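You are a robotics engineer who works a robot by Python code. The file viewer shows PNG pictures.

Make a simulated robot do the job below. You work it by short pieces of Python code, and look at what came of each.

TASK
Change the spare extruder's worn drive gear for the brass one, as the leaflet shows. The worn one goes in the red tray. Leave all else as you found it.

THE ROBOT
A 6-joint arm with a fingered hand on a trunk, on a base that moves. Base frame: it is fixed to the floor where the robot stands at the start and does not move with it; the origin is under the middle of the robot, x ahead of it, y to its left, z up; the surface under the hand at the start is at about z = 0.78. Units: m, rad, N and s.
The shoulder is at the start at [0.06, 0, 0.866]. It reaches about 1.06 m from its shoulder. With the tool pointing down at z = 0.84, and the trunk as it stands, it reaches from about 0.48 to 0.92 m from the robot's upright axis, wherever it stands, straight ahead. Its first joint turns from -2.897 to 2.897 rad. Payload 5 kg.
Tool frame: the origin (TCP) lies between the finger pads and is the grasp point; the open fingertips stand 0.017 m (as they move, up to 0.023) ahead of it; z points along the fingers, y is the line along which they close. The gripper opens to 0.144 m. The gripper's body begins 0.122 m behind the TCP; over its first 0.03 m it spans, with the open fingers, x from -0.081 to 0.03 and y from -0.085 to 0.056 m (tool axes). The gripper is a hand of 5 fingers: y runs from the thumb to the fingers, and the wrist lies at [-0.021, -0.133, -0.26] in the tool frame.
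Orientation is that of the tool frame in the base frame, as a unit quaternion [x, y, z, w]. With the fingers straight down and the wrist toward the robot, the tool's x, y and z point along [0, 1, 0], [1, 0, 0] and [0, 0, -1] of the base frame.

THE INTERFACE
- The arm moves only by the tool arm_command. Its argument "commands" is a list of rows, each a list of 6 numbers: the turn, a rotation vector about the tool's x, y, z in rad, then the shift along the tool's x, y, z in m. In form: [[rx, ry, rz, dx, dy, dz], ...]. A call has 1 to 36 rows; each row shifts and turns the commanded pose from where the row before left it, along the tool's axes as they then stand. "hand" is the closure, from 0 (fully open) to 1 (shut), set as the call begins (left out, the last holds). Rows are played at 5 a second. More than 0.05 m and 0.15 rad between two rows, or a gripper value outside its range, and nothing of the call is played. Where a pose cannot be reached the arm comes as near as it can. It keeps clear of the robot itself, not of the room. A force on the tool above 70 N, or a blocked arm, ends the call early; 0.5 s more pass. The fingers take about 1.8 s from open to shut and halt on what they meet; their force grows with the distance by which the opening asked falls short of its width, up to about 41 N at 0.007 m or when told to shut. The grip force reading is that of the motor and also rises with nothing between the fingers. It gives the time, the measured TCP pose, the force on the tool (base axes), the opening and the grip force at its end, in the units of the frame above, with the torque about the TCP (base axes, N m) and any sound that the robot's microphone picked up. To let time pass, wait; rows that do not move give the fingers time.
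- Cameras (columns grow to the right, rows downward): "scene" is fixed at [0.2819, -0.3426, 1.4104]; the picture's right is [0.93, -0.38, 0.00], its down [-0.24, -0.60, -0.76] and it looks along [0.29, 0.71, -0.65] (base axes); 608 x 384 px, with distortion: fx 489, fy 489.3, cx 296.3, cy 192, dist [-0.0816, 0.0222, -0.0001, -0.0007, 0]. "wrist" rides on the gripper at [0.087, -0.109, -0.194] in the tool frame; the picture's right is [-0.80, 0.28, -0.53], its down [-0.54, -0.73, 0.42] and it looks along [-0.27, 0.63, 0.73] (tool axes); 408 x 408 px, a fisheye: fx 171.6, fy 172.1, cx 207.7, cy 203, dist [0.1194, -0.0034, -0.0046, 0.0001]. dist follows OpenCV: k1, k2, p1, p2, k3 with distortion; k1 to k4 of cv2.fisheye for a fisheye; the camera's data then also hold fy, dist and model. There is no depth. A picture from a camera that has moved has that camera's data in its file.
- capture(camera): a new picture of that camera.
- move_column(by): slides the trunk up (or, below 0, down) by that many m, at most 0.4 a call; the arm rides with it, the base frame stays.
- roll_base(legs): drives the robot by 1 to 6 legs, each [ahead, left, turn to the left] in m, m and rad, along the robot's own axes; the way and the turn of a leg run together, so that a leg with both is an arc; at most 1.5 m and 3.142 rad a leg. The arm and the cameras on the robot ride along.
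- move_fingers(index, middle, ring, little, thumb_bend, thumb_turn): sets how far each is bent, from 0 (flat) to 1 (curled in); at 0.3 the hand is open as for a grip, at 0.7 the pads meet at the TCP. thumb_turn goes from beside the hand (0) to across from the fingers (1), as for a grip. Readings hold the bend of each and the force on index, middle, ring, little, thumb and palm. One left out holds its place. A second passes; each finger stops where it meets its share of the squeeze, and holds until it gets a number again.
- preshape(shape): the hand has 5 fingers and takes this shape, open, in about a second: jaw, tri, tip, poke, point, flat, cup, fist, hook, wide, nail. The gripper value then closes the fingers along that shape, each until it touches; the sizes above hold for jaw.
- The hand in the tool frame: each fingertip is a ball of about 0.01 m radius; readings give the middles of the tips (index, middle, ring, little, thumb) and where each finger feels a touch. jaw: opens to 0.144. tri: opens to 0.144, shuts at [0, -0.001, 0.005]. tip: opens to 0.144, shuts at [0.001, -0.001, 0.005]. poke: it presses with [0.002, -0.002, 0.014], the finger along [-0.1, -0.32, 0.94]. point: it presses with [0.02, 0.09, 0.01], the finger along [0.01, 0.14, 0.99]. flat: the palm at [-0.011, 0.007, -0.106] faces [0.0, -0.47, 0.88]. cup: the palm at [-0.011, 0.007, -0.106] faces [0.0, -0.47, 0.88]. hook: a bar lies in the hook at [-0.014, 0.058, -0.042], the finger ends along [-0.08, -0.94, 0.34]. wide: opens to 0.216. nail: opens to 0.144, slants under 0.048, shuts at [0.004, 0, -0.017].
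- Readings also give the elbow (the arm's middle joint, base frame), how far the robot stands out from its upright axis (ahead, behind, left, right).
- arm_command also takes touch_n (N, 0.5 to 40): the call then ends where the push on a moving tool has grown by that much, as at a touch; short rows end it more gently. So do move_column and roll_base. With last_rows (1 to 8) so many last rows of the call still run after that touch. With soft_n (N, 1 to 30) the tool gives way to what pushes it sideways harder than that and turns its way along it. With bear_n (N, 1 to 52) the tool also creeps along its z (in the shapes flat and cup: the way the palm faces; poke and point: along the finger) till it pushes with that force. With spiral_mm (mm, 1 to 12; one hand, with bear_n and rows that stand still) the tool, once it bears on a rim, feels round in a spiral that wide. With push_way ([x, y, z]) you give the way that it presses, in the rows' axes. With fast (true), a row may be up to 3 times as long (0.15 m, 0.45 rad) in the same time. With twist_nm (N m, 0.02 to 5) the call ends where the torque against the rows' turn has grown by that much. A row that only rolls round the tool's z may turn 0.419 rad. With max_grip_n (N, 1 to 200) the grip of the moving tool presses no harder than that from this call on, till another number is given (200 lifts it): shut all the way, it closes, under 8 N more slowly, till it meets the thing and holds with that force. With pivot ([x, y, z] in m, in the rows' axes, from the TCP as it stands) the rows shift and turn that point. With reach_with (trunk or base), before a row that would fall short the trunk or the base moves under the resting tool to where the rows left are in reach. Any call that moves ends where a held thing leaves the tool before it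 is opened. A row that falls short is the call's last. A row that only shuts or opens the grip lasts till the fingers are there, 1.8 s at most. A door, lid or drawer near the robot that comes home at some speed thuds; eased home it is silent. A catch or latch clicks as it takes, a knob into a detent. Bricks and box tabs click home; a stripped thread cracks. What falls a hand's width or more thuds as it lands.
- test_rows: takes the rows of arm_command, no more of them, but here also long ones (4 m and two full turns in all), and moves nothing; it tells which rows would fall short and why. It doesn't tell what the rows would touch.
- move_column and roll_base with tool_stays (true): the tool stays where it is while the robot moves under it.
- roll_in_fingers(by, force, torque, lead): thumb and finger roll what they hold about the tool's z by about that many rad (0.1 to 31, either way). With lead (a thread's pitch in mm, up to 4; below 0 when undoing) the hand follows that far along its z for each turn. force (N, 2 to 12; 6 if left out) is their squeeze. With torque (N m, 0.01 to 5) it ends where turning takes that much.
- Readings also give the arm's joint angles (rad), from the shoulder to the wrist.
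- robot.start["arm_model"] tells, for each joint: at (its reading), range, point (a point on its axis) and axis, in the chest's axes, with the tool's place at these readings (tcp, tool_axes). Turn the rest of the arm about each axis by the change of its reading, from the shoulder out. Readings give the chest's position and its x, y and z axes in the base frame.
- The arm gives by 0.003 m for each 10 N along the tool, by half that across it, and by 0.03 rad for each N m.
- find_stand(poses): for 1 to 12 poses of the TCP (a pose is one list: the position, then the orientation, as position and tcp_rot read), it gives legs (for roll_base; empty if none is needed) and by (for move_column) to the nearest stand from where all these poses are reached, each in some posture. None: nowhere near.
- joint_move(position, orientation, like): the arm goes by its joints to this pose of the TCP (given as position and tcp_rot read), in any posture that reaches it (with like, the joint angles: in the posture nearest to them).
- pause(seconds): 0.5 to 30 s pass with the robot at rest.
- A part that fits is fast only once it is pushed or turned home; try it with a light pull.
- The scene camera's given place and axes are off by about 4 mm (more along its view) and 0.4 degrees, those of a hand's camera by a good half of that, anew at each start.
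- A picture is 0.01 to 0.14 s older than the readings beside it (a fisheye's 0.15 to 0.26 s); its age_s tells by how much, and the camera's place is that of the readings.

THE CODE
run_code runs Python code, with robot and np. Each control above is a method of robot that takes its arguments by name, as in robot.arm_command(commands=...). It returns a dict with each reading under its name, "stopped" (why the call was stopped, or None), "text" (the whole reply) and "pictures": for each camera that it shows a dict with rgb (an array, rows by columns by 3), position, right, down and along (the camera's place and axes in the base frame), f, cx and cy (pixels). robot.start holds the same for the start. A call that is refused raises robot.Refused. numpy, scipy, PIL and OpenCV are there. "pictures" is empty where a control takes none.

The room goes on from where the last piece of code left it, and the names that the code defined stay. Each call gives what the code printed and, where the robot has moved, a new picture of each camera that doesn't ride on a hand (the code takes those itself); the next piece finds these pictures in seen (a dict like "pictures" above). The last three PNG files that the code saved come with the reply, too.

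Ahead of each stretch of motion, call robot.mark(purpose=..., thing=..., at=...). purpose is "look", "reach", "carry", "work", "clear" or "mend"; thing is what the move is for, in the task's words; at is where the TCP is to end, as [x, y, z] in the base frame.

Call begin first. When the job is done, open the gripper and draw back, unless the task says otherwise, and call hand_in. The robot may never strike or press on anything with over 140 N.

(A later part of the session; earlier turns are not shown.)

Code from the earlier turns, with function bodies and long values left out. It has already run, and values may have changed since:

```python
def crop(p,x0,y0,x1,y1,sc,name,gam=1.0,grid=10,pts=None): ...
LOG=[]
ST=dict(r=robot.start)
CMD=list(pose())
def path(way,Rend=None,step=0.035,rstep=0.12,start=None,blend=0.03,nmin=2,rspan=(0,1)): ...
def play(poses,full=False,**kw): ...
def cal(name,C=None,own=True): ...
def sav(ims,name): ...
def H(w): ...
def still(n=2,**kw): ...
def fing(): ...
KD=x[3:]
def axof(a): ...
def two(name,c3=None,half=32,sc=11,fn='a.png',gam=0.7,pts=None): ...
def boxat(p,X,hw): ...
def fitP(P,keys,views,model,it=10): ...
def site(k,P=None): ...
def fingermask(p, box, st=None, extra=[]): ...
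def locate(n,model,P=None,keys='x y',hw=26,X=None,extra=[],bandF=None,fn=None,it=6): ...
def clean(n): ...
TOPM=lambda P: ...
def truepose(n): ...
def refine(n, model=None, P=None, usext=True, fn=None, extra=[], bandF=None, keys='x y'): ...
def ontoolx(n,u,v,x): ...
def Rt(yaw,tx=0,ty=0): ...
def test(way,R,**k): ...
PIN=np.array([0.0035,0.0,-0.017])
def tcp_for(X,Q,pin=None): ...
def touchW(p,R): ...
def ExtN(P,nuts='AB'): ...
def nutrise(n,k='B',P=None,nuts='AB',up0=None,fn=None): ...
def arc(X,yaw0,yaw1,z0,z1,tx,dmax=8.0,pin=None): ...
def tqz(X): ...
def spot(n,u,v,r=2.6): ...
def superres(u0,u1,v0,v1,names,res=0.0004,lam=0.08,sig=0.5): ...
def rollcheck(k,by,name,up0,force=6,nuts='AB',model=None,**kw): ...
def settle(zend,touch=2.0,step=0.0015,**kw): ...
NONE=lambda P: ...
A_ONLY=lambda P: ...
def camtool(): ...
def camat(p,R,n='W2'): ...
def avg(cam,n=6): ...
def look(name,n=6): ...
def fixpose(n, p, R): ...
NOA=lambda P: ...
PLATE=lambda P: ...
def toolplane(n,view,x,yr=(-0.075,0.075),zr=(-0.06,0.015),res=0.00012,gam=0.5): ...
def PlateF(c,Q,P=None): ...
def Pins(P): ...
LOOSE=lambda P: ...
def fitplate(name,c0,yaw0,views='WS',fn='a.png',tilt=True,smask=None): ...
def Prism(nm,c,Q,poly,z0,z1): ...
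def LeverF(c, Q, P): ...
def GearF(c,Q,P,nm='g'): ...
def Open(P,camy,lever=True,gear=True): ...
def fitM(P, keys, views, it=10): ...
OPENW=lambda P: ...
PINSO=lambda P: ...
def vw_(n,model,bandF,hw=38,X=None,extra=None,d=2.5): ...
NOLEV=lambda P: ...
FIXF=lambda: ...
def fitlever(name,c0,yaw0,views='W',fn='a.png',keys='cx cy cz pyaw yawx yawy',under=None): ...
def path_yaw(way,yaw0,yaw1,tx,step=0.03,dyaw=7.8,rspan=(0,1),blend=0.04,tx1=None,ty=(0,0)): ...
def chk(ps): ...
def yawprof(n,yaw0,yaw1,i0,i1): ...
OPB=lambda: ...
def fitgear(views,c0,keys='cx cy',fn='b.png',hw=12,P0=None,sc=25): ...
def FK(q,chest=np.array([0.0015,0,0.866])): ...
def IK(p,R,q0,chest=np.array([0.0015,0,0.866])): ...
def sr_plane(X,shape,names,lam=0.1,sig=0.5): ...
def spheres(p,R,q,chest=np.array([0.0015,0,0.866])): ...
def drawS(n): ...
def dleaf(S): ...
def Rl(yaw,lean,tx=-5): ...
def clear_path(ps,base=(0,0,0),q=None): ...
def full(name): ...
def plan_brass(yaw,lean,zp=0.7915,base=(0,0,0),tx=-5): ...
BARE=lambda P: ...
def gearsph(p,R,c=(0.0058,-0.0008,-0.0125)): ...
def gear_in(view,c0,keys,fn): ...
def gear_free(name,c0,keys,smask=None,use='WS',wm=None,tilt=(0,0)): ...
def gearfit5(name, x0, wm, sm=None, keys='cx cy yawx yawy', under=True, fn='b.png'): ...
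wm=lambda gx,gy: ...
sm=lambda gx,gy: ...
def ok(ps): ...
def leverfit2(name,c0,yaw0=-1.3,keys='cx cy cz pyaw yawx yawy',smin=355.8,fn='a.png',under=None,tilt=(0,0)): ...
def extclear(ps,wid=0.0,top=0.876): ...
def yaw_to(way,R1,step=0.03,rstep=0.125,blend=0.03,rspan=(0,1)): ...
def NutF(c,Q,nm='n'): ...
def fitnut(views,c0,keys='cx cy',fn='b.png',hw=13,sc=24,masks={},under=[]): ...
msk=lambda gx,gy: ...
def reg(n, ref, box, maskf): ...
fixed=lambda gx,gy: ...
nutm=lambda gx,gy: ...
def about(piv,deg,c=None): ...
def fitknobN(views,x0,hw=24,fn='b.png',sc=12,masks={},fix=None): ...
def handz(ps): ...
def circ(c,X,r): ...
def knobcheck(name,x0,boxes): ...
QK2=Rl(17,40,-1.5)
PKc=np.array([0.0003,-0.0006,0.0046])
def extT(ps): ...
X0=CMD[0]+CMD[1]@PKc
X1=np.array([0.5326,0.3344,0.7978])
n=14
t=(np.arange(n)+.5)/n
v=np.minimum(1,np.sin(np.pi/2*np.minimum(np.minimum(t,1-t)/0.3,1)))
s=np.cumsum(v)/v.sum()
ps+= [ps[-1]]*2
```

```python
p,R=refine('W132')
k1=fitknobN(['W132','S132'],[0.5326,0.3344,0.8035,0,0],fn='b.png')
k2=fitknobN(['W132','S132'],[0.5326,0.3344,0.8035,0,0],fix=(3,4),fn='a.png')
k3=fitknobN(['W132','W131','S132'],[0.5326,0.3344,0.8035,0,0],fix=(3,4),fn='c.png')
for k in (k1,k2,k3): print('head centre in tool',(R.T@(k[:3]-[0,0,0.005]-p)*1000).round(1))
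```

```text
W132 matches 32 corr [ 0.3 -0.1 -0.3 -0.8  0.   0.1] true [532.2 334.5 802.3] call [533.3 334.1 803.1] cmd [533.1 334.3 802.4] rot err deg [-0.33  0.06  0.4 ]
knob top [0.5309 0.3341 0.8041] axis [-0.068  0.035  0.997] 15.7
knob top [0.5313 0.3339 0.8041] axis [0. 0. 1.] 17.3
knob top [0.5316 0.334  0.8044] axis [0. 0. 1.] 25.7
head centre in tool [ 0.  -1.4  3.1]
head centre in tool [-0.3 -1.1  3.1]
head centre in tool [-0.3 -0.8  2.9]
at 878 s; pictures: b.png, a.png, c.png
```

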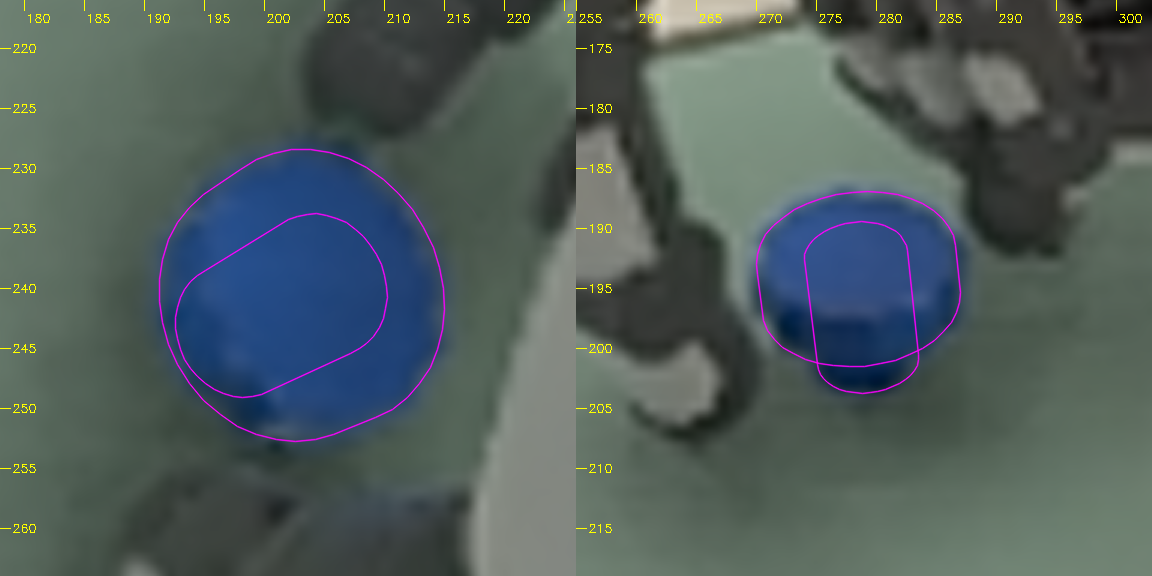

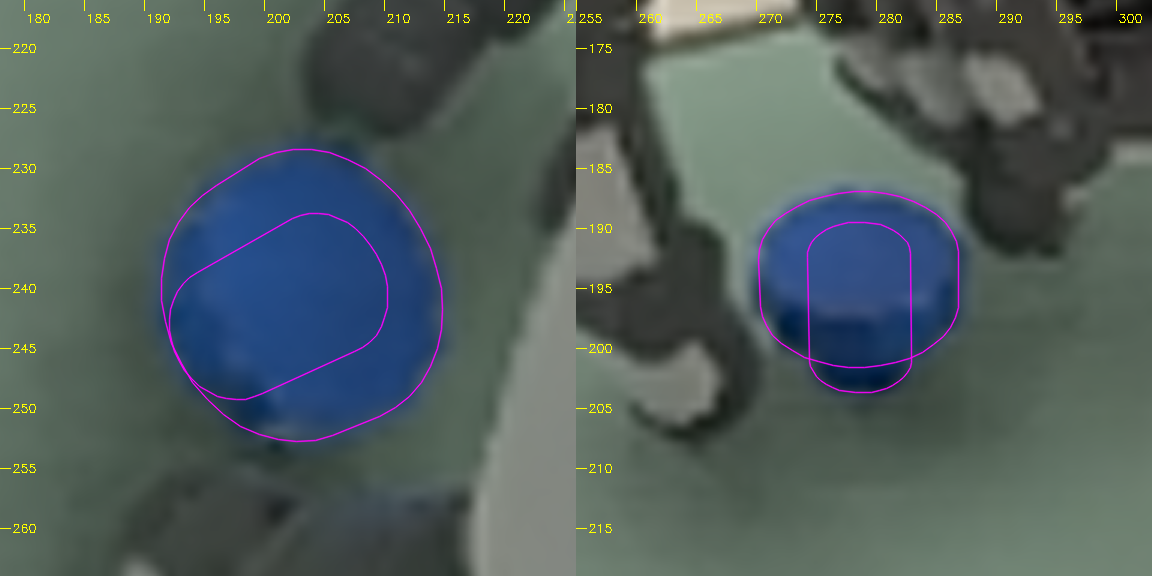

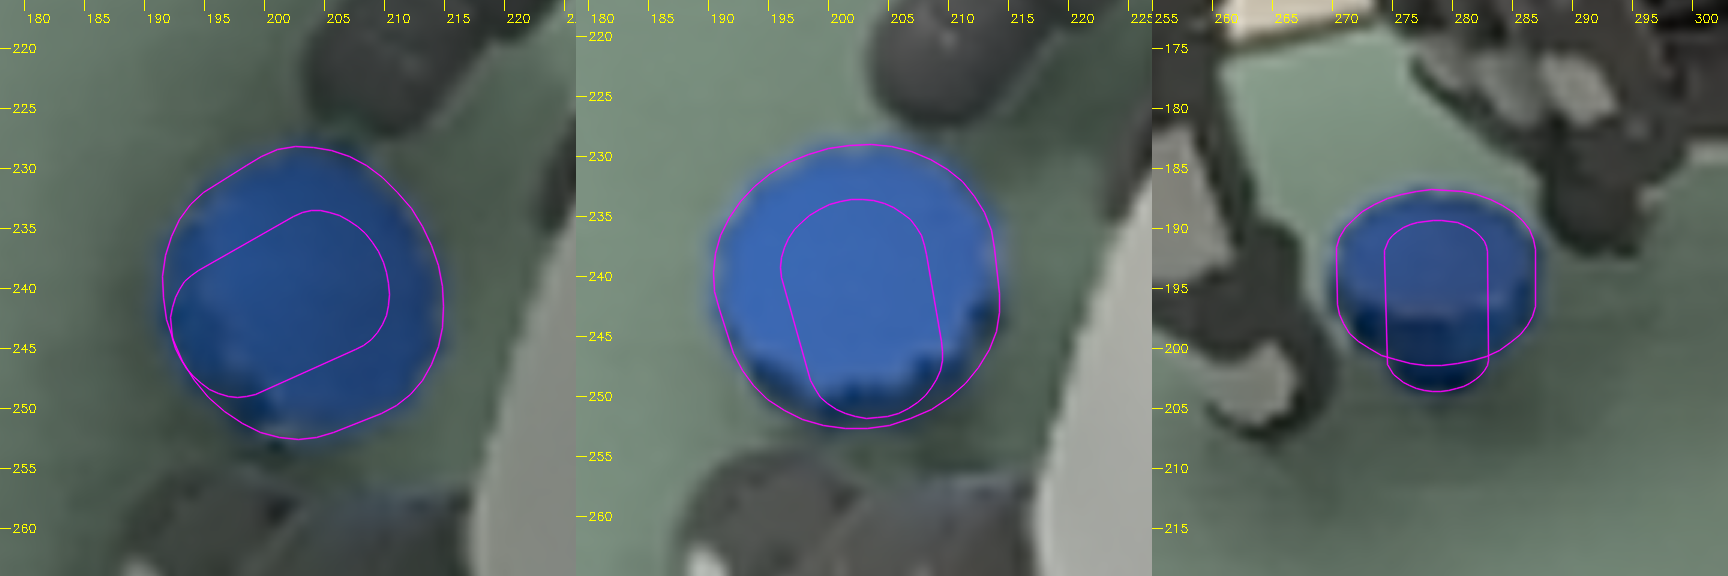

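```python
Q=CMD[1].copy(); c=CMD[0]+Q@np.array([-0.0004,-0.0004,-0.0008])
robot.mark(purpose="reach",thing="blue knob",at=c.round(4).tolist())
play([(c,Q)]*3,hand=1.0,max_grip_n=6); fing()
if ST['r']['width']>0.035: still(3); fing()
still(3,hand=1.0,max_grip_n=14); fing()
look('133'); two('133',np.array([0.5316,0.334,0.797]),half=26,sc=12)
print(ST['r']['text'])
```

```text
t 879.5 pos [0.5334 0.3339 0.8017] yaw 17.25 tilt [ 1.33 -0.13] F [0.1, -0.6, -0.7] T [0.01, 0.0, 0.04] w 0.0314 ff [5.1, 0.1, 0.0, 0.0, 5.1, 0.0] stop None
tips tool [0.0014 0.0239 0.0052] [-0.0001 -0.0266  0.0047] mid world [0.532  0.3341 0.7967] grip 6.0 {'mean force': [0.22, -0.02, 0.09], 'touch': [[0.0008, 0.0167, 0.0048], None, None, None, [0.0008, -0.0175, 0.0047]]}
t 880.5 pos [0.5335 0.3339 0.8017] yaw 17.25 tilt [ 1.33 -0.13] F [0.0, -1.5, 0.4] T [0.0, 0.0, 0.02] w 0.0318 ff [5.6, 0.0, 0.1, 0.1, 5.6, 0.1] stop None
tips tool [0.0001 0.0241 0.0047] [ 0.0005 -0.0258  0.0037] mid world [0.5327 0.3339 0.7975] grip 6.9 {'mean force': [-0.27, 0.37, -0.22], 'touch': [[0.0015, 0.0166, 0.0047], None, None, None, [0.0011, -0.0169, 0.0041]]}
frame diffs [0.48, 0.32, 0.41, 0.76, 0.48, 0.37, 0.65]
time_s: 880.5
position: [0.5335, 0.3339, 0.8017]
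tcp_rot: [0.593, 0.805, 0.006, 0.01]
contact_force: [0.0, -1.5, 0.4]
mean force: [-0.27, 0.37, -0.22]
torque: [0.0, 0.0, 0.02]
width: 0.0318
finger_force: 6.9
shape: tip
bend: [0.62, 1.0, 1.0, 1.0, 0.61, 1.0]
finger forces: [5.6, 0.0, 0.1, 0.1, 5.6, 0.1]
fingertips: [[0.0001, 0.0241, 0.0047], [-0.0121, -0.0033, -0.084], [-0.037, -0.0061, -0.0928], [-0.052, -0.0068, -0.0999], [0.0005, -0.0258, 0.0037]]
touch: [[0.0015, 0.0166, 0.0047], -, -, -, [0.0011, -0.0169, 0.0041]]
joint angles: [-0.668, 0.051, 0.0, 2.005, -0.637, 0.581, 0.578]
elbow: [0.1034, 0.0362, 1.2145]
joints allow a turn about the tool's z of: [2.618, 0.0]
trunk travel left (down, up): [-0.275, 0.315]
robot x, y, heading: [-0.0013, 0.0015, 0.001]
stands out: [0.595, 0.319, 0.397, 0.319]
chest position: [0.0014, 0.0022, 0.8659]
chest axes: [[1.0, 0.0, -0.0006], [0.0, 1.0, -0.0012], [0.0006, 0.0012, 1.0]]
at 881 s; pictures: scene, a.png
```

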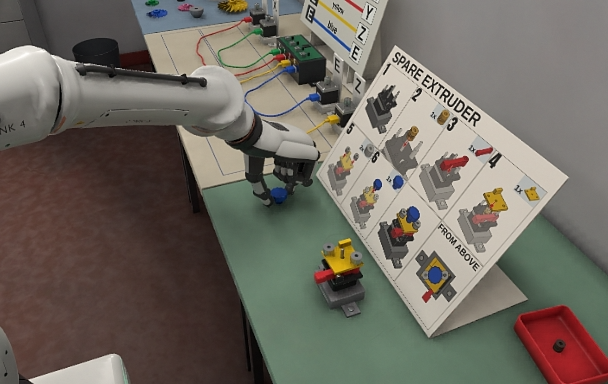

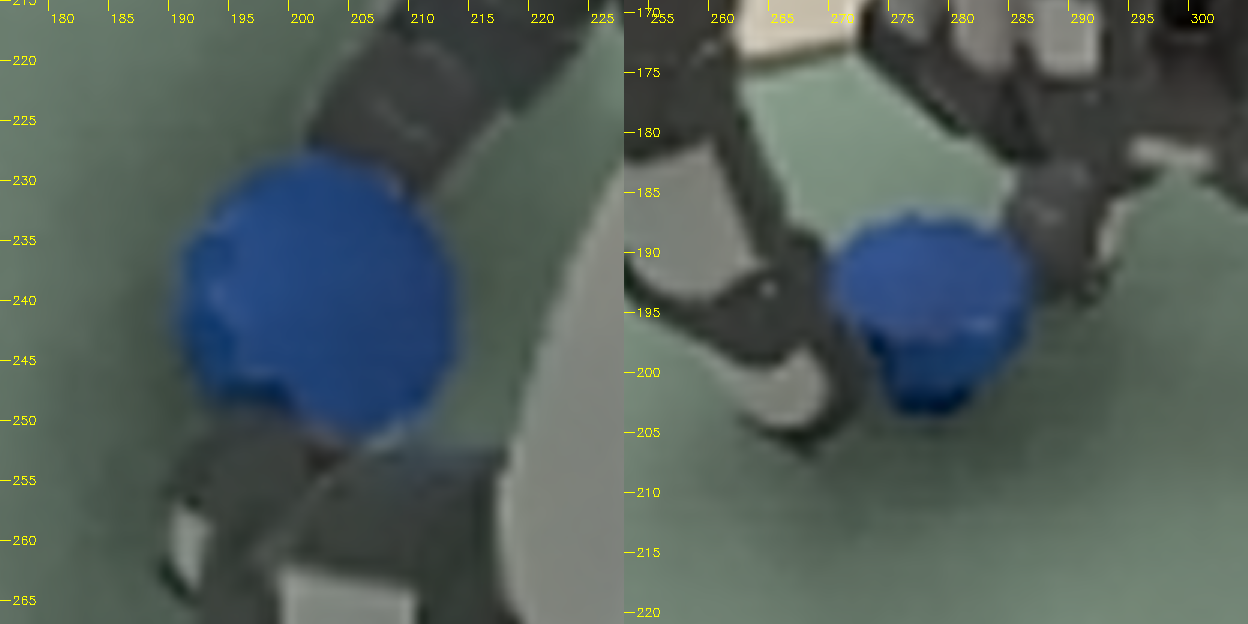

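```python
p,R=refine('W133')
def maskW(gx,gy): return np.where(((gy>248)&(gx<204))|(gy>251),0.0,1.0)
def maskS(gx,gy): return np.where((gx<274)&(gy>193),0.0,1.0)
k1=fitknobN(['W133','S133'],[0.5316,0.334,0.804,0,0],fn='b.png',masks={'W133':maskW,'S133':maskS})
k2=fitknobN(['W133','S133'],[0.5316,0.334,0.804,0,0],fix=(3,4),fn='a.png',masks={'W133':maskW,'S133':maskS})
for k in (k1,k2): print('head centre in tool',(R.T@(k[:3]-0.005*axof(k[3:])-p)*1000).round(1))
print(site('C'),site('A'),site('B'))
```

```text
W133 matches 34 corr [-0.1 -0.1  0.8 -0.7 -0.7  0.1] true [532.6 333.8 802.2] call [533.5 333.9 801.7] cmd [532.9 333.7 803.2] rot err deg [-0.3  -0.02  0.31]
knob top [0.5308 0.3346 0.8043] axis [-0.059  0.035  0.998] 11.9
knob top [0.5313 0.3344 0.8043] axis [0. 0. 1.] 13.2
head centre in tool [ 1.  -1.2  2.8]
head centre in tool [ 0.9 -1.1  2.9]
[0.54275273 0.0955372  0.85852311] [0.52774073 0.11124037 0.85852311] [0.55776474 0.07983403 0.85852311]
at 881 s; pictures: b.png, a.png
```

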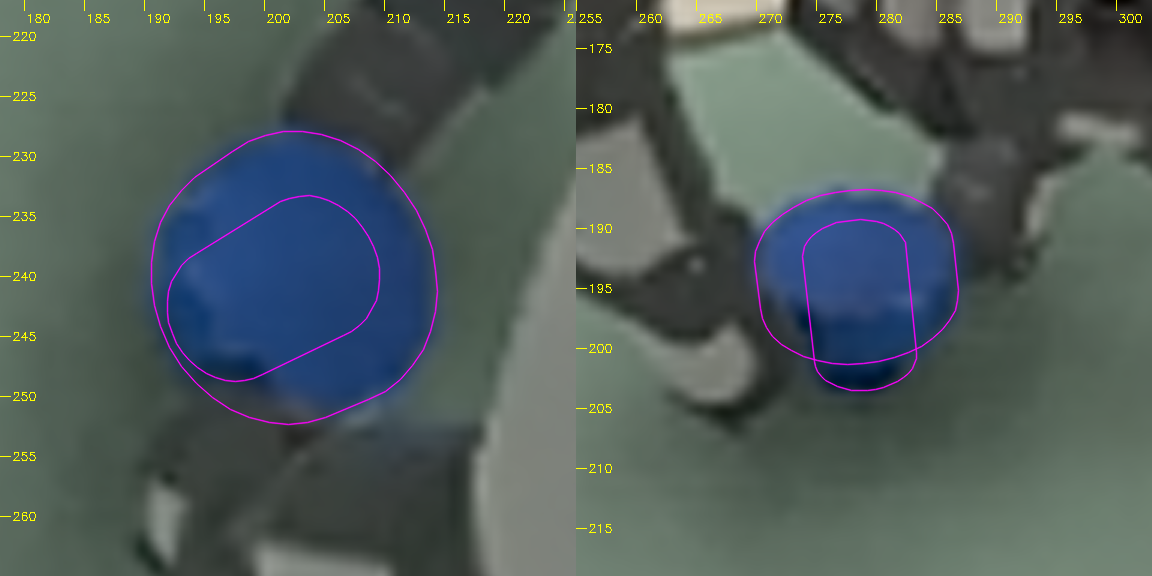

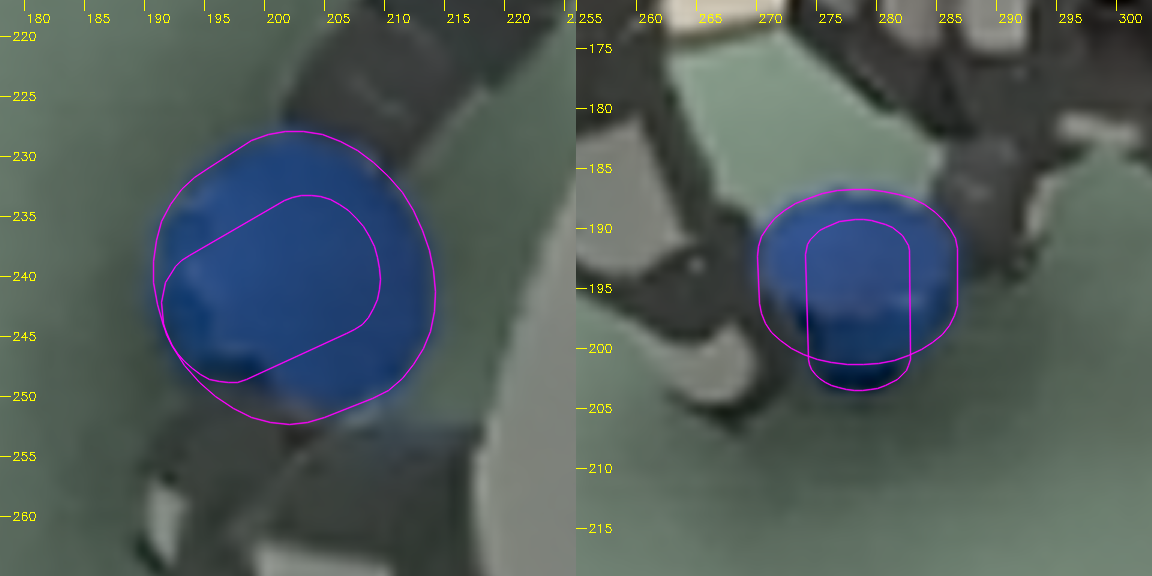

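```python
Q=CMD[1].copy()
KH=R.T@(k2[:3]-[0,0,KD[3]]-p); print('hub bottom in tool',KH)
KH=np.array([0.001,KH[1]+0.0003,KH[2]])
Cc=site('C'); tgt=tcp_for([Cc[0],Cc[1],0.8755+0.007],Q,KH); print(tgt)
c=CMD[0]
ps=path([[c[0],c[1],0.86],[0.538,0.22,0.925],[tgt[0],tgt[1],0.925],tgt],Q,step=0.022,blend=0.04); ps+=[ps[-1]]*2
extT(ps); clear_path(ps)
print([ (q[0]+q[1]@KH).round(3).tolist() for q in ps[-12:]])
if ok(ps):
    robot.mark(purpose="carry",thing="blue knob",at=tgt.round(4).tolist())
    play(ps,hand=1.0,max_grip_n=14); fing()
    look('134'); two('134',np.array([Cc[0],Cc[1],0.882]),half=32,sc=11)
```

```text
hub bottom in tool [ 0.0010286  -0.00151596  0.01999224]
[0.54370707 0.09478328 0.90251722]
extruder [137, 139, 144, 146, 143, 135, 124, 115, 108, 97, 81, 65, 50, 38, 33, 32, 29, 20, 13, 11, 11, 11]
leaflet clearance 63 mm, max x 0.611, ik err 0.0000, last elbow 2.07
[[0.537, 0.219, 0.9], [0.538, 0.199, 0.904], [0.539, 0.178, 0.905], [0.54, 0.157, 0.905], [0.541, 0.136, 0.905], [0.542, 0.118, 0.904], [0.542, 0.103, 0.901], [0.543, 0.096, 0.892], [0.543, 0.096, 0.885], [0.543, 0.096, 0.882], [0.543, 0.096, 0.882], [0.543, 0.096, 0.882]]
22 rows every row is in reach
t 885.0 pos [0.5432 0.0934 0.9021] yaw 17.25 tilt [1.37 0.13] F [-0.1, 0.1, -0.3] T [0.01, 0.01, 0.0] w 0.0301 ff [5.5, 0.1, 0.0, 0.0, 5.5, 0.0] stop None
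tips tool [-0.0004  0.0253  0.0056] [ 0.0005 -0.0258  0.0037] mid world [0.5431 0.0934 0.8974] grip 6.2 {'mean force': [0.24, 0.3, -0.29], 'touch': [[0.0005, 0.0164, 0.0045], None, None, None, [0.0008, -0.0161, 0.0028]]}
at 885 s; pictures: scene, a.png
```

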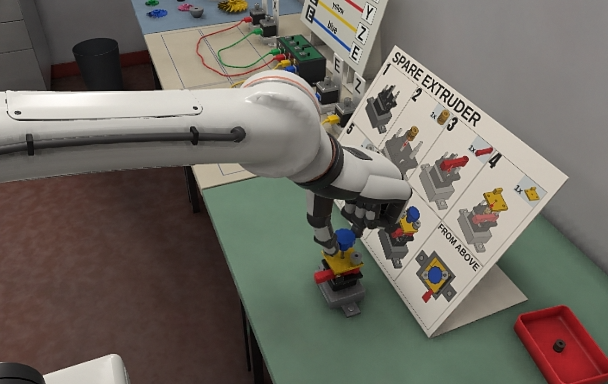

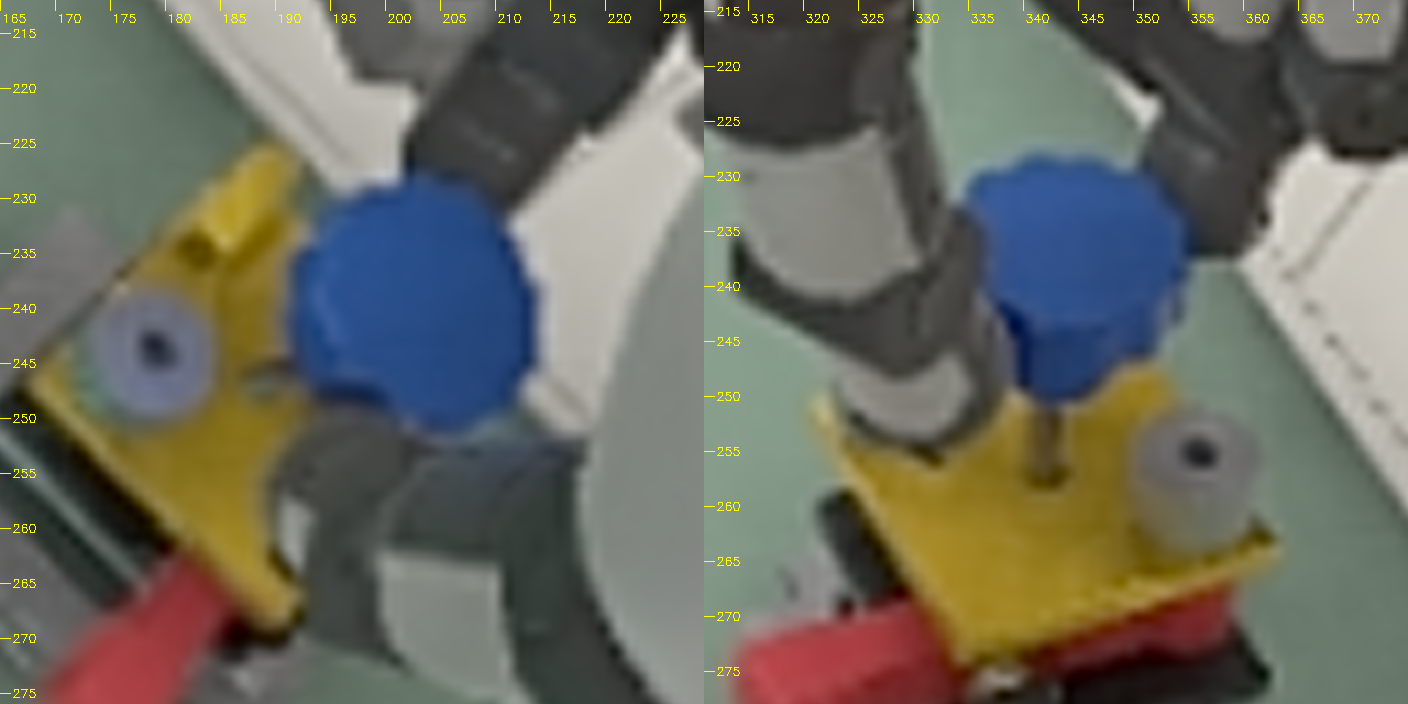

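```python
p,R=refine('W134')
def maskS2(gx,gy): return np.where((gx<339)&(gy>231),0.0,1.0)
x0=np.r_[p+R@np.array([0.001,-0.001,-0.002]),0,0]
k1=fitknobN(['W134','S134'],x0,fn='b.png',masks={'W134':maskW,'S134':maskS2})
k2=fitknobN(['W134','S134'],x0,fix=(3,4),fn='a.png',masks={'W134':maskW,'S134':maskS2})
for k in (k1,k2): print('head centre in tool',(R.T@(k[:3]-0.005*axof(k[3:])-p)*1000).round(1),'hub bottom',(k[:3]-KD[3]*axof(k[3:])).round(4))
```

```text
W134 matches 75 corr [-0.3 -1.4 -0.2  0.   0.5  0.2] true [543.8  94.2 902.5] call [543.2  93.4 902.1] cmd [543.7  94.8 902.5] rot err deg [-0.26  0.01  0.28]
knob top [0.5432 0.094  0.9043] axis [ 0.041 -0.104  0.994] 18.5
knob top [0.5428 0.0948 0.9044] axis [0. 0. 1.] 20.4
head centre in tool [ 0.6 -0.7  3.1] hub bottom [0.5423 0.0964 0.8823]
head centre in tool [ 0.9 -0.8  3.1] hub bottom [0.5428 0.0948 0.8822]
at 885 s; pictures: b.png, a.png
```

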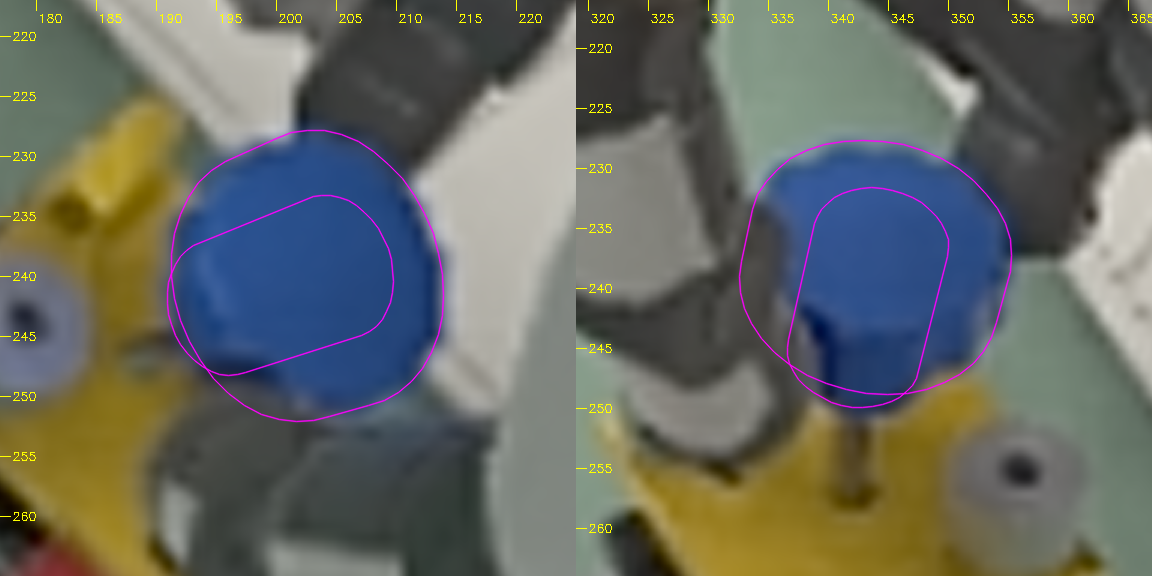

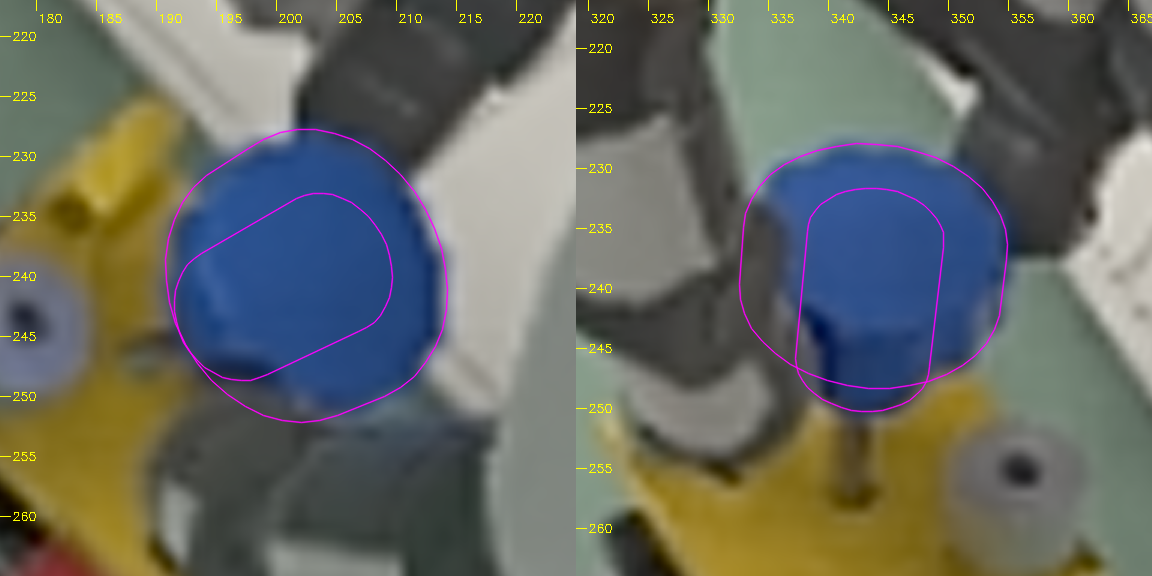

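```python
w=cal('W134'); s=cal('S134')
shaft=[np.r_[Cc[:2],z] for z in (0.8585,0.865,0.870,0.8755)]
two('134',np.array([Cc[0],Cc[1],0.872]),half=22,sc=16,pts=np.array(shaft+[np.r_[site('A')[:2],0.8715],np.r_[site('B')[:2],0.8715]]))
```

```text
at 885 s; pictures: a.png
```

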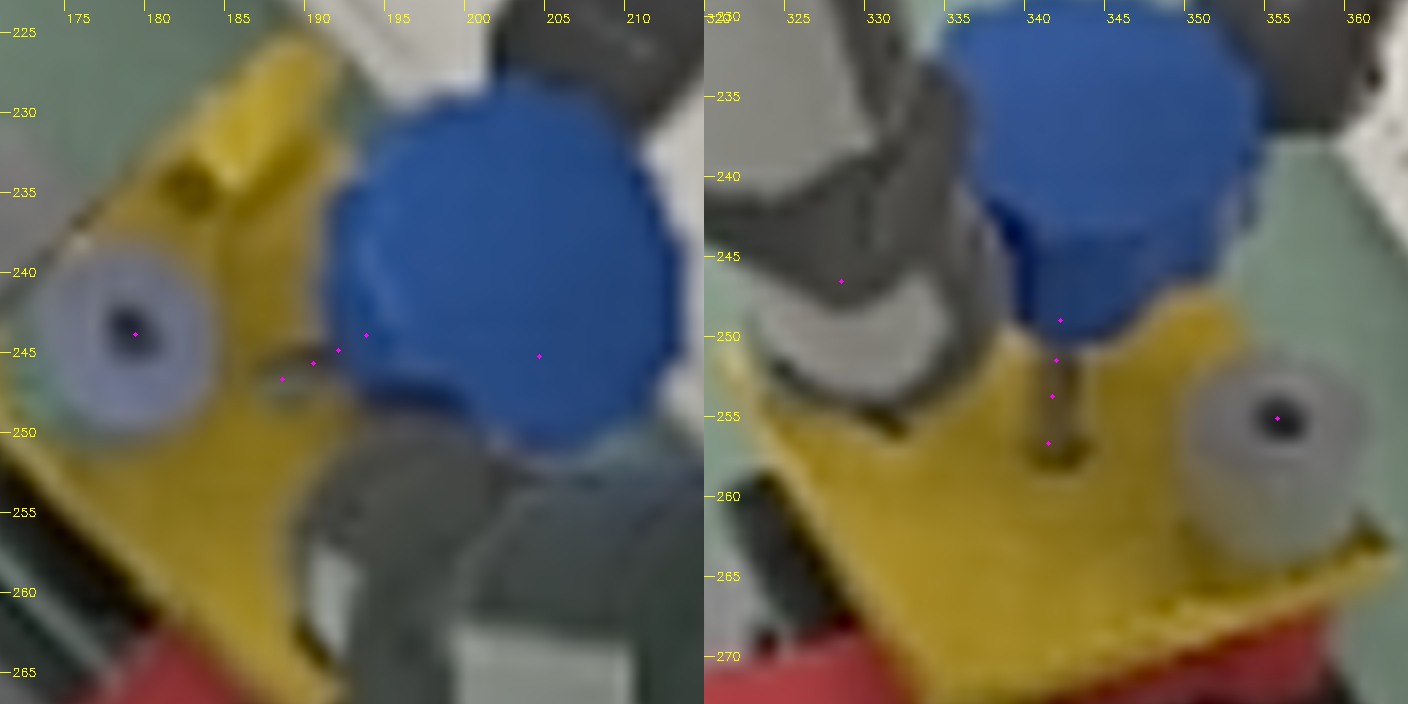

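```python
Q=CMD[1].copy(); c=CMD[0]+[0,0.0008,0]
zs=np.r_[0.9005,0.8988,0.8975,np.arange(0.8968,0.8814,-0.0006)]
ps=[(np.r_[c[:2],z],Q) for z in zs]
if ok(ps):
    robot.mark(purpose="carry",thing="blue knob",at=[round(c[0],4),round(c[1],4),0.8816])
    r=play(ps,touch_n=2.0); print(r['text'])
    if r['stopped']: CMD[:]=np.r_[c[:2],r['position'][2]],Q
    look('135'); two('135',np.array([Cc[0],Cc[1],0.876]),half=26,sc=13)
```

```text
29 rows every row is in reach
t 891.0 pos [0.5439 0.0943 0.8871] yaw 17.25 tilt [1.37 0.13] F [0.3, 1.0, 0.3] T [0.03, 0.02, 0.01] w 0.0288 ff [7.2, 0.0, 0.0, 0.0, 7.3, 0.0] stop stopped in row 27: the force on the tool changed by as much as was asked; the commanded pose now lies on the row's line, as far along as the tool got
time_s: 891.0
position: [0.5439, 0.0943, 0.8871]
tcp_rot: [0.593, 0.805, 0.008, 0.009]
contact_force: [0.3, 1.0, 0.3]
torque: [0.03, 0.02, 0.01]
width: 0.0288
finger_force: 8.5
shape: tip
bend: [0.61, 1.0, 1.0, 1.0, 0.62, 1.0]
finger forces: [7.2, 0.0, 0.0, 0.0, 7.3, 0.0]
fingertips: [[0.0013, 0.025, 0.006], [-0.0121, -0.0033, -0.084], [-0.037, -0.0061, -0.0928], [-0.052, -0.0068, -0.0999], [0.0005, -0.0258, 0.0037]]
touch: [[0.0027, 0.0173, 0.0056], -, -, -, [0.0008, -0.0167, 0.0042]]
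joint angles: [-0.094, -0.244, 0.0, 2.094, 0.016, 0.747, -0.529]
elbow: [0.0119, -0.0018, 1.2206]
joints allow a turn about the tool's z of: [2.967, -1.92]
trunk travel left (down, up): [-0.275, 0.315]
robot x, y, heading: [-0.0013, 0.0015, 0.001]
stands out: [0.607, 0.319, 0.319, 0.319]
chest position: [0.0012, 0.0017, 0.8659]
chest axes: [[1.0, 0.0, -0.0004], [0.0, 1.0, -0.0005], [0.0004, 0.0005, 1.0]]
stopped in row 27: the force on the tool changed by as much as was asked; the commanded pose now lies on the row's line, as far along as the tool got
frame diffs [0.44, 0.42, 0.63, 0.42, 0.26, 0.31, 0.49]
at 891 s; pictures: scene, a.png
```

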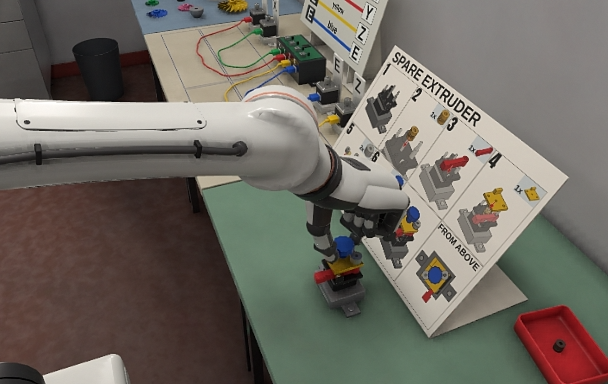

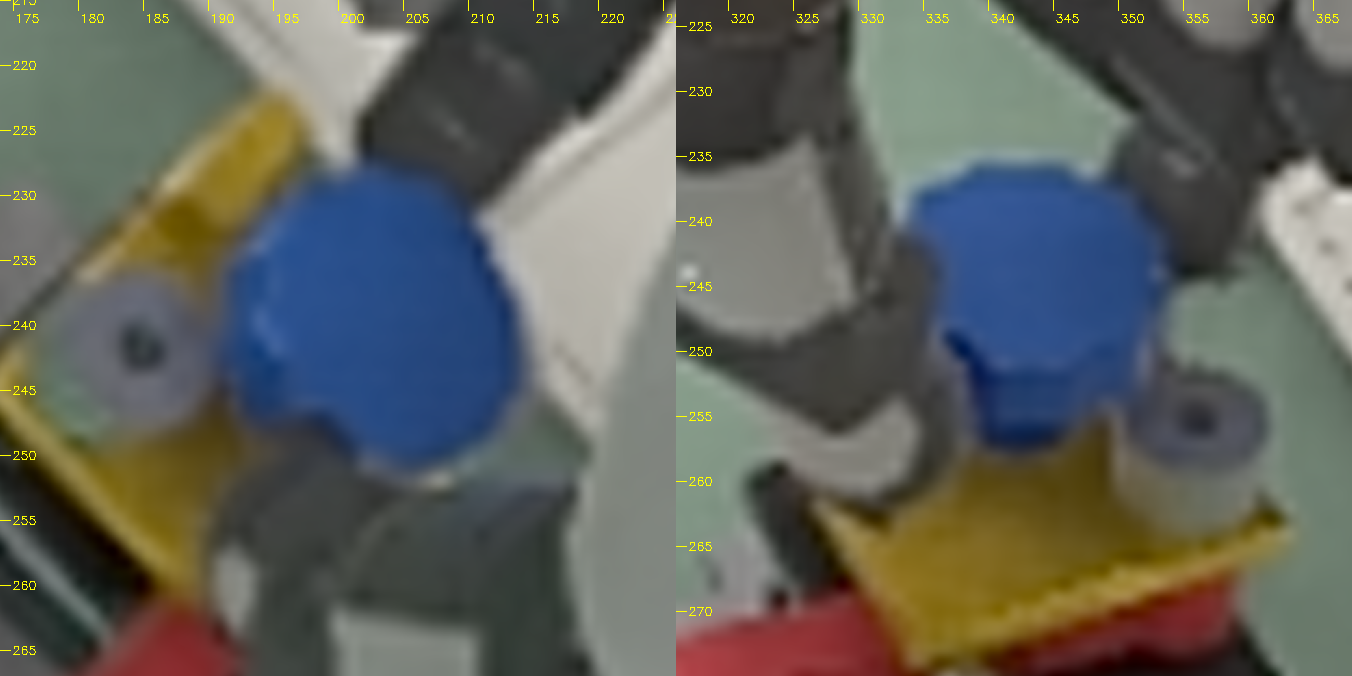

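```python
p,R=refine('W135')
def maskS3(gx,gy): return np.where((gx<338)&(gy>239),0.0,1.0)
x0=np.r_[Cc[:2],0.889,0,0]
k1=fitknobN(['W135','S135'],x0,fn='b.png',masks={'W135':maskW,'S135':maskS3})
k2=fitknobN(['W135','S135'],x0,fix=(3,4),fn='a.png',masks={'W135':maskW,'S135':maskS3})
for k in (k1,k2): print('head centre in tool',(R.T@(k[:3]-0.005*axof(k[3:])-p)*1000).round(1),'hub bottom',(k[:3]-KD[3]*axof(k[3:])).round(4))
k3=fitknobN(['S135'],np.r_[Cc[:2],0.889,0,0],fix=(0,1,3,4),fn='c.png',masks={'S135':maskS3})
k0=fitknobN(['S1'],np.r_[Cc[:2],0.884,0,0],fix=(0,1,3,4),fn='c.png',hw=18)
print([ (l['time_s'],l.get('heard')) for l in LOG if l.get('heard')])
```

```text
W135 matches 78 corr [-0.1 -0.   0.5 -0.9 -0.4  0.2] true [544.1  95.2 885.8] call [543.9  94.3 887.1] cmd [543.7  95.6 887.1] rot err deg [-0.29  0.06  0.37]
knob top [0.5439 0.0954 0.8874] axis [ 0.052 -0.064  0.997] 12.9
knob top [0.5433 0.0959 0.8875] axis [0. 0. 1.] 13.6
head centre in tool [ 0.7 -0.3  3.4] hub bottom [0.5427 0.0968 0.8654]
head centre in tool [ 0.9 -0.6  3.3] hub bottom [0.5433 0.0959 0.8653]
knob top [0.5428 0.0955 0.8882] axis [0. 0. 1.] 6.4
knob top [0.5428 0.0955 0.8873] axis [0. 0. 1.] 3.0
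[(9.7, 'pop')]
at 891 s; pictures: b.png, a.png, c.png
```

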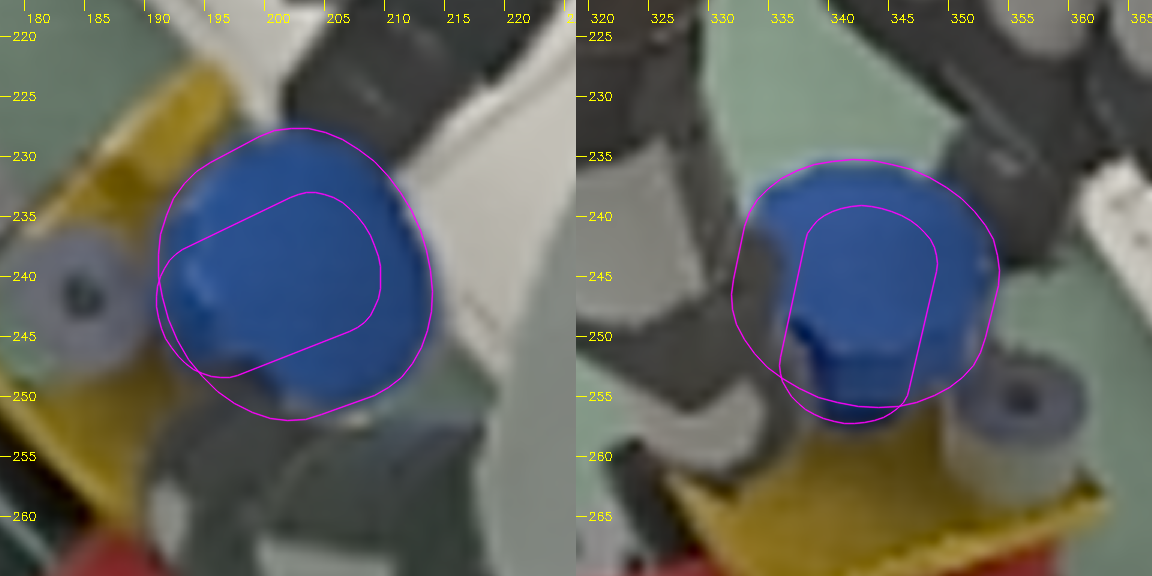

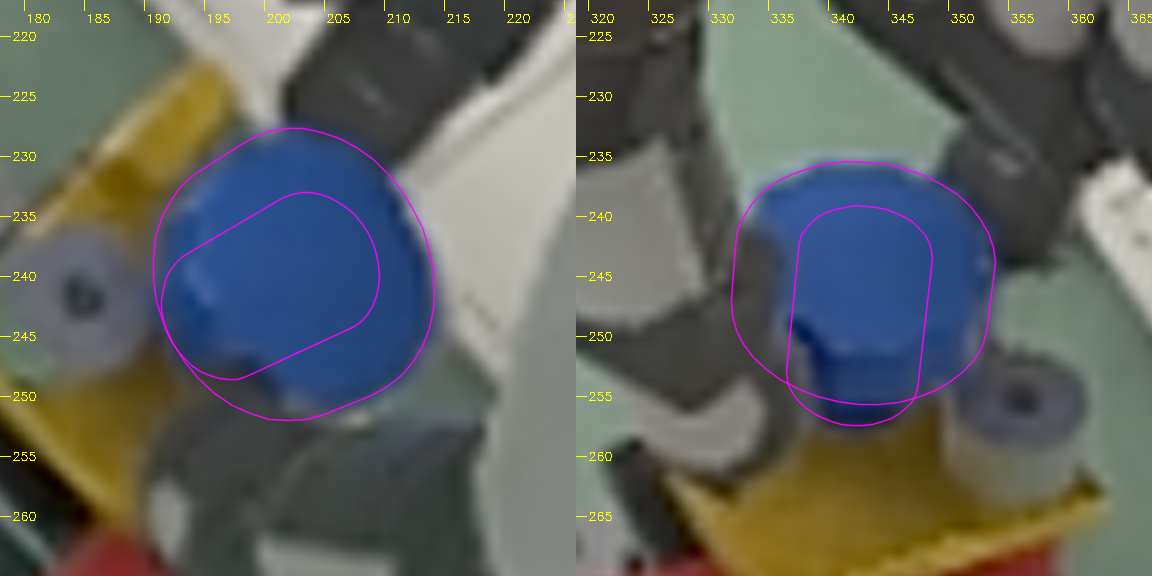

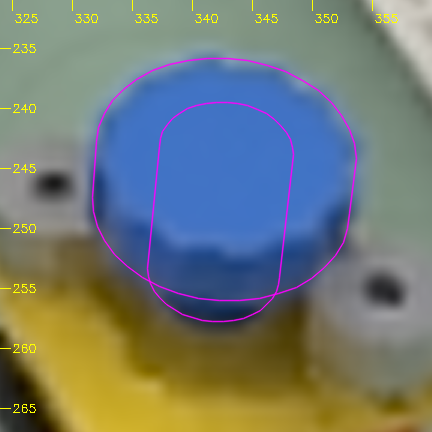

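```python
Q=CMD[1].copy(); c=CMD[0].copy()
robot.mark(purpose="work",thing="blue knob",at=[round(c[0],4),round(c[1],4),0.882])
zs=np.arange(0.8858,0.8795,-0.0007)
r=play([(np.r_[c[:2],z],Q) for z in zs]+[(np.r_[c[:2],zs[-1]],Q)]*2,touch_n=12.0,hand=1.0,max_grip_n=25); print(r['text'])
if r['stopped']: CMD[:]=np.r_[c[:2],r['position'][2]],Q
look('136'); two('136',np.array([Cc[0],Cc[1],0.876]),half=26,sc=13)
```

```text
t 893.5 pos [0.5443 0.0929 0.8834] yaw 17.25 tilt [ 1.56 -0.01] F [-2.9, -2.1, 10.8] T [-0.04, 0.04, 0.01] w 0.0293 ff [22.0, 0.0, 0.0, 0.0, 24.7, 0.0] stop None
time_s: 893.5
position: [0.5443, 0.0929, 0.8834]
tcp_rot: [0.593, 0.805, 0.008, 0.011]
contact_force: [-2.9, -2.1, 10.8]
mean force: [-2.86, -1.8, 10.97]
torque: [-0.04, 0.04, 0.01]
width: 0.0293
finger_force: 24.4
shape: tip
bend: [0.62, 1.0, 1.0, 1.0, 0.62, 1.0]
finger forces: [22.0, 0.0, 0.0, 0.0, 24.7, 0.0]
fingertips: [[0.0021, 0.0226, 0.0052], [-0.0121, -0.0033, -0.084], [-0.037, -0.0061, -0.0928], [-0.052, -0.0068, -0.0999], [-0.0008, -0.0249, 0.0041]]
touch: [[0.0032, 0.0168, 0.0052], -, -, -, [0.0019, -0.0166, 0.0038]]
joint angles: [-0.093, -0.243, 0.0, 2.1, 0.021, 0.735, -0.529]
elbow: [0.0119, -0.0018, 1.2206]
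joints allow a turn about the tool's z of: [0.0, -1.92]
trunk travel left (down, up): [-0.275, 0.315]
robot x, y, heading: [-0.0013, 0.0015, 0.001]
stands out: [0.607, 0.319, 0.319, 0.319]
chest position: [0.0019, 0.0005, 0.8658]
chest axes: [[1.0, 0.0, 0.0002], [0.0, 1.0, -0.0003], [-0.0002, 0.0003, 1.0]]
heard: snap
at 894 s; pictures: scene, a.png
```

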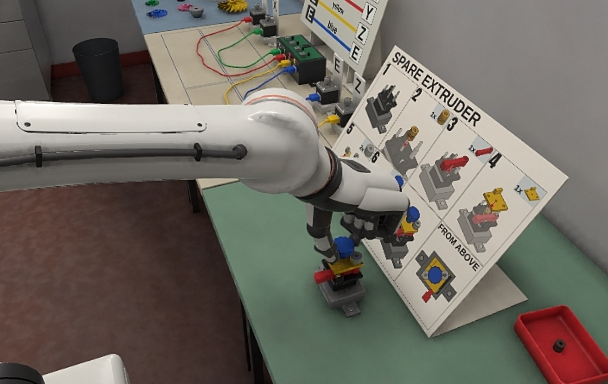

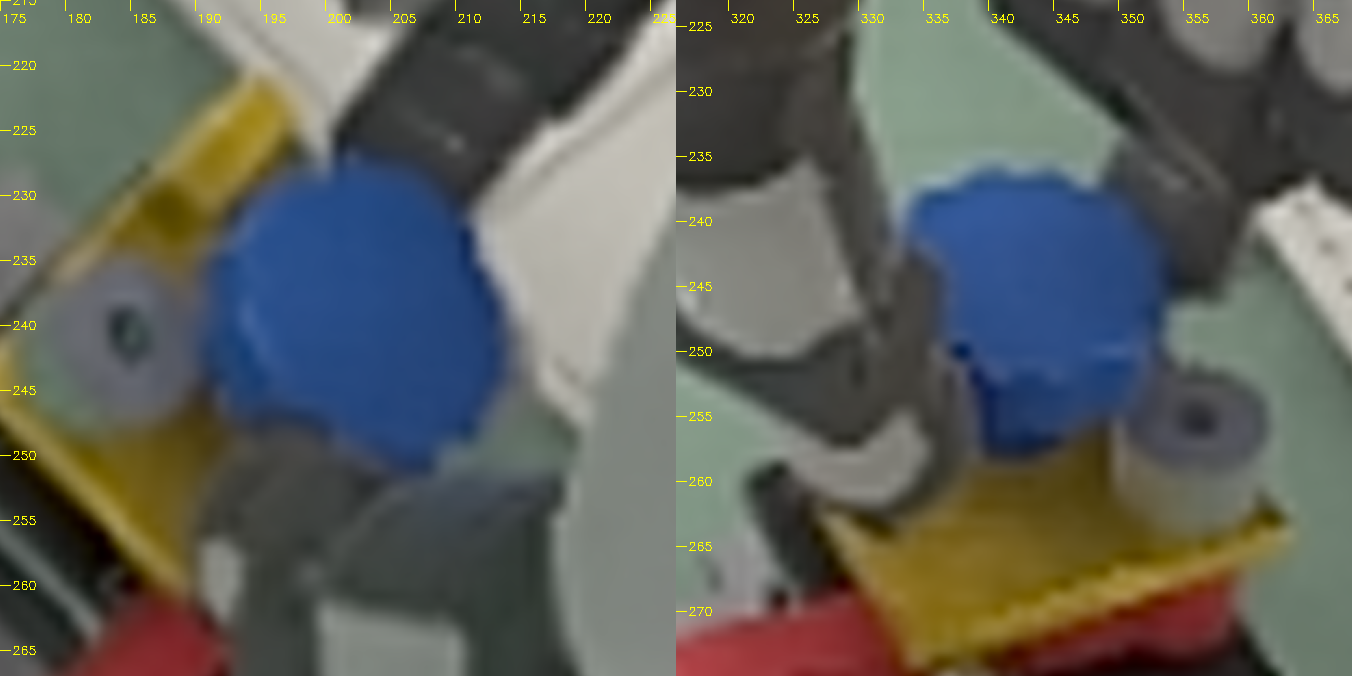

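```python
for l in LOG[:8]: print(l['time_s'],l['position'],l['contact_force'],l.get('heard'),l['stopped'])
Q=CMD[1].copy(); c=CMD[0].copy()
robot.mark(purpose="work",thing="blue knob",at=[round(c[0],4),round(c[1],4),0.885])
r=play([(np.r_[c[:2],z],Q) for z in (0.8812,0.8830,0.8844,0.8850,0.8850,0.8850,0.8850)]); print(r['mean force'],r.get('heard'))
```

```text
0.9 [0.4675, 0.2676, 0.9882] [0.2, -0.2, 1.2] None None
2.9 [0.5407, 0.0955, 0.9255] [0.8, -0.8, 0.4] None None
5.0 [0.5455, 0.0958, 0.8825] [1.0, -0.6, -0.3] None None
5.7 [0.546, 0.0934, 0.8777] [-0.8, -0.9, -0.1] None None
7.4 [0.5461, 0.0931, 0.8786] [1.1, -0.1, 0.2] None None
9.7 [0.5461, 0.0927, 0.9046] [-0.2, -0.5, -0.3] pop None
13.0 [0.5447, 0.3193, 0.8008] [0.1, -0.3, -0.3] None None
14.8 [0.5441, 0.3189, 0.7968] [-0.3, -0.5, 1.3] None stopped in row 6: the force on the tool changed by as much as was asked; the commanded pose now lies on the row's line, as far along as the tool got
t 895.0 pos [0.544  0.0929 0.8839] yaw 17.25 tilt [1.47 0.06] F [-0.5, -4.7, 1.7] T [-0.01, -0.02, 0.03] w 0.0287 ff [23.1, 0.0, 0.0, 0.1, 25.1, 0.1] stop None
[-1.41, -3.8, 1.62] None
at 895 s; pictures: scene
```

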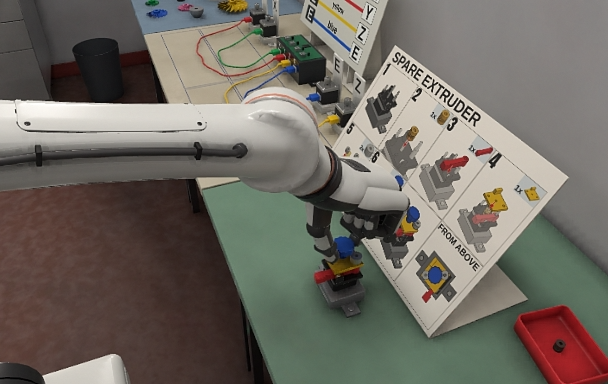

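```python
c=CMD[0]+[-0.0003,-0.0009,0]
r=play([(np.r_[c[:2],z],Q) for z in (0.8861,0.8871,0.8871,0.8871,0.8871,0.8871)]); print(r['mean force'],r.get('heard'))
look('137')
k3=fitknobN(['S137'],np.r_[Cc[:2],0.888,0,0],fix=(0,1,3,4),fn='c.png',masks={'S137':maskS3})
k3=fitknobN(['S136'],np.r_[Cc[:2],0.888,0,0],fix=(0,1,3,4),fn='b.png',masks={'S136':maskS3})
```

```text
t 896.3 pos [0.5426 0.0923 0.8846] yaw 17.25 tilt [1.37 0.13] F [-1.5, -1.8, -1.7] T [-0.04, -0.03, 0.01] w 0.0284 ff [22.1, 0.1, 0.1, 0.0, 24.0, 0.1] stop None
[-1.21, -2.18, -2.92] None
frame diffs [0.66, 0.26, 0.43, 0.45, 0.26, 0.31, 0.64]
knob top [0.5428 0.0955 0.8869] axis [0. 0. 1.] 5.7
knob top [0.5428 0.0955 0.8869] axis [0. 0. 1.] 5.2
at 896 s; pictures: scene, c.png, b.png
```

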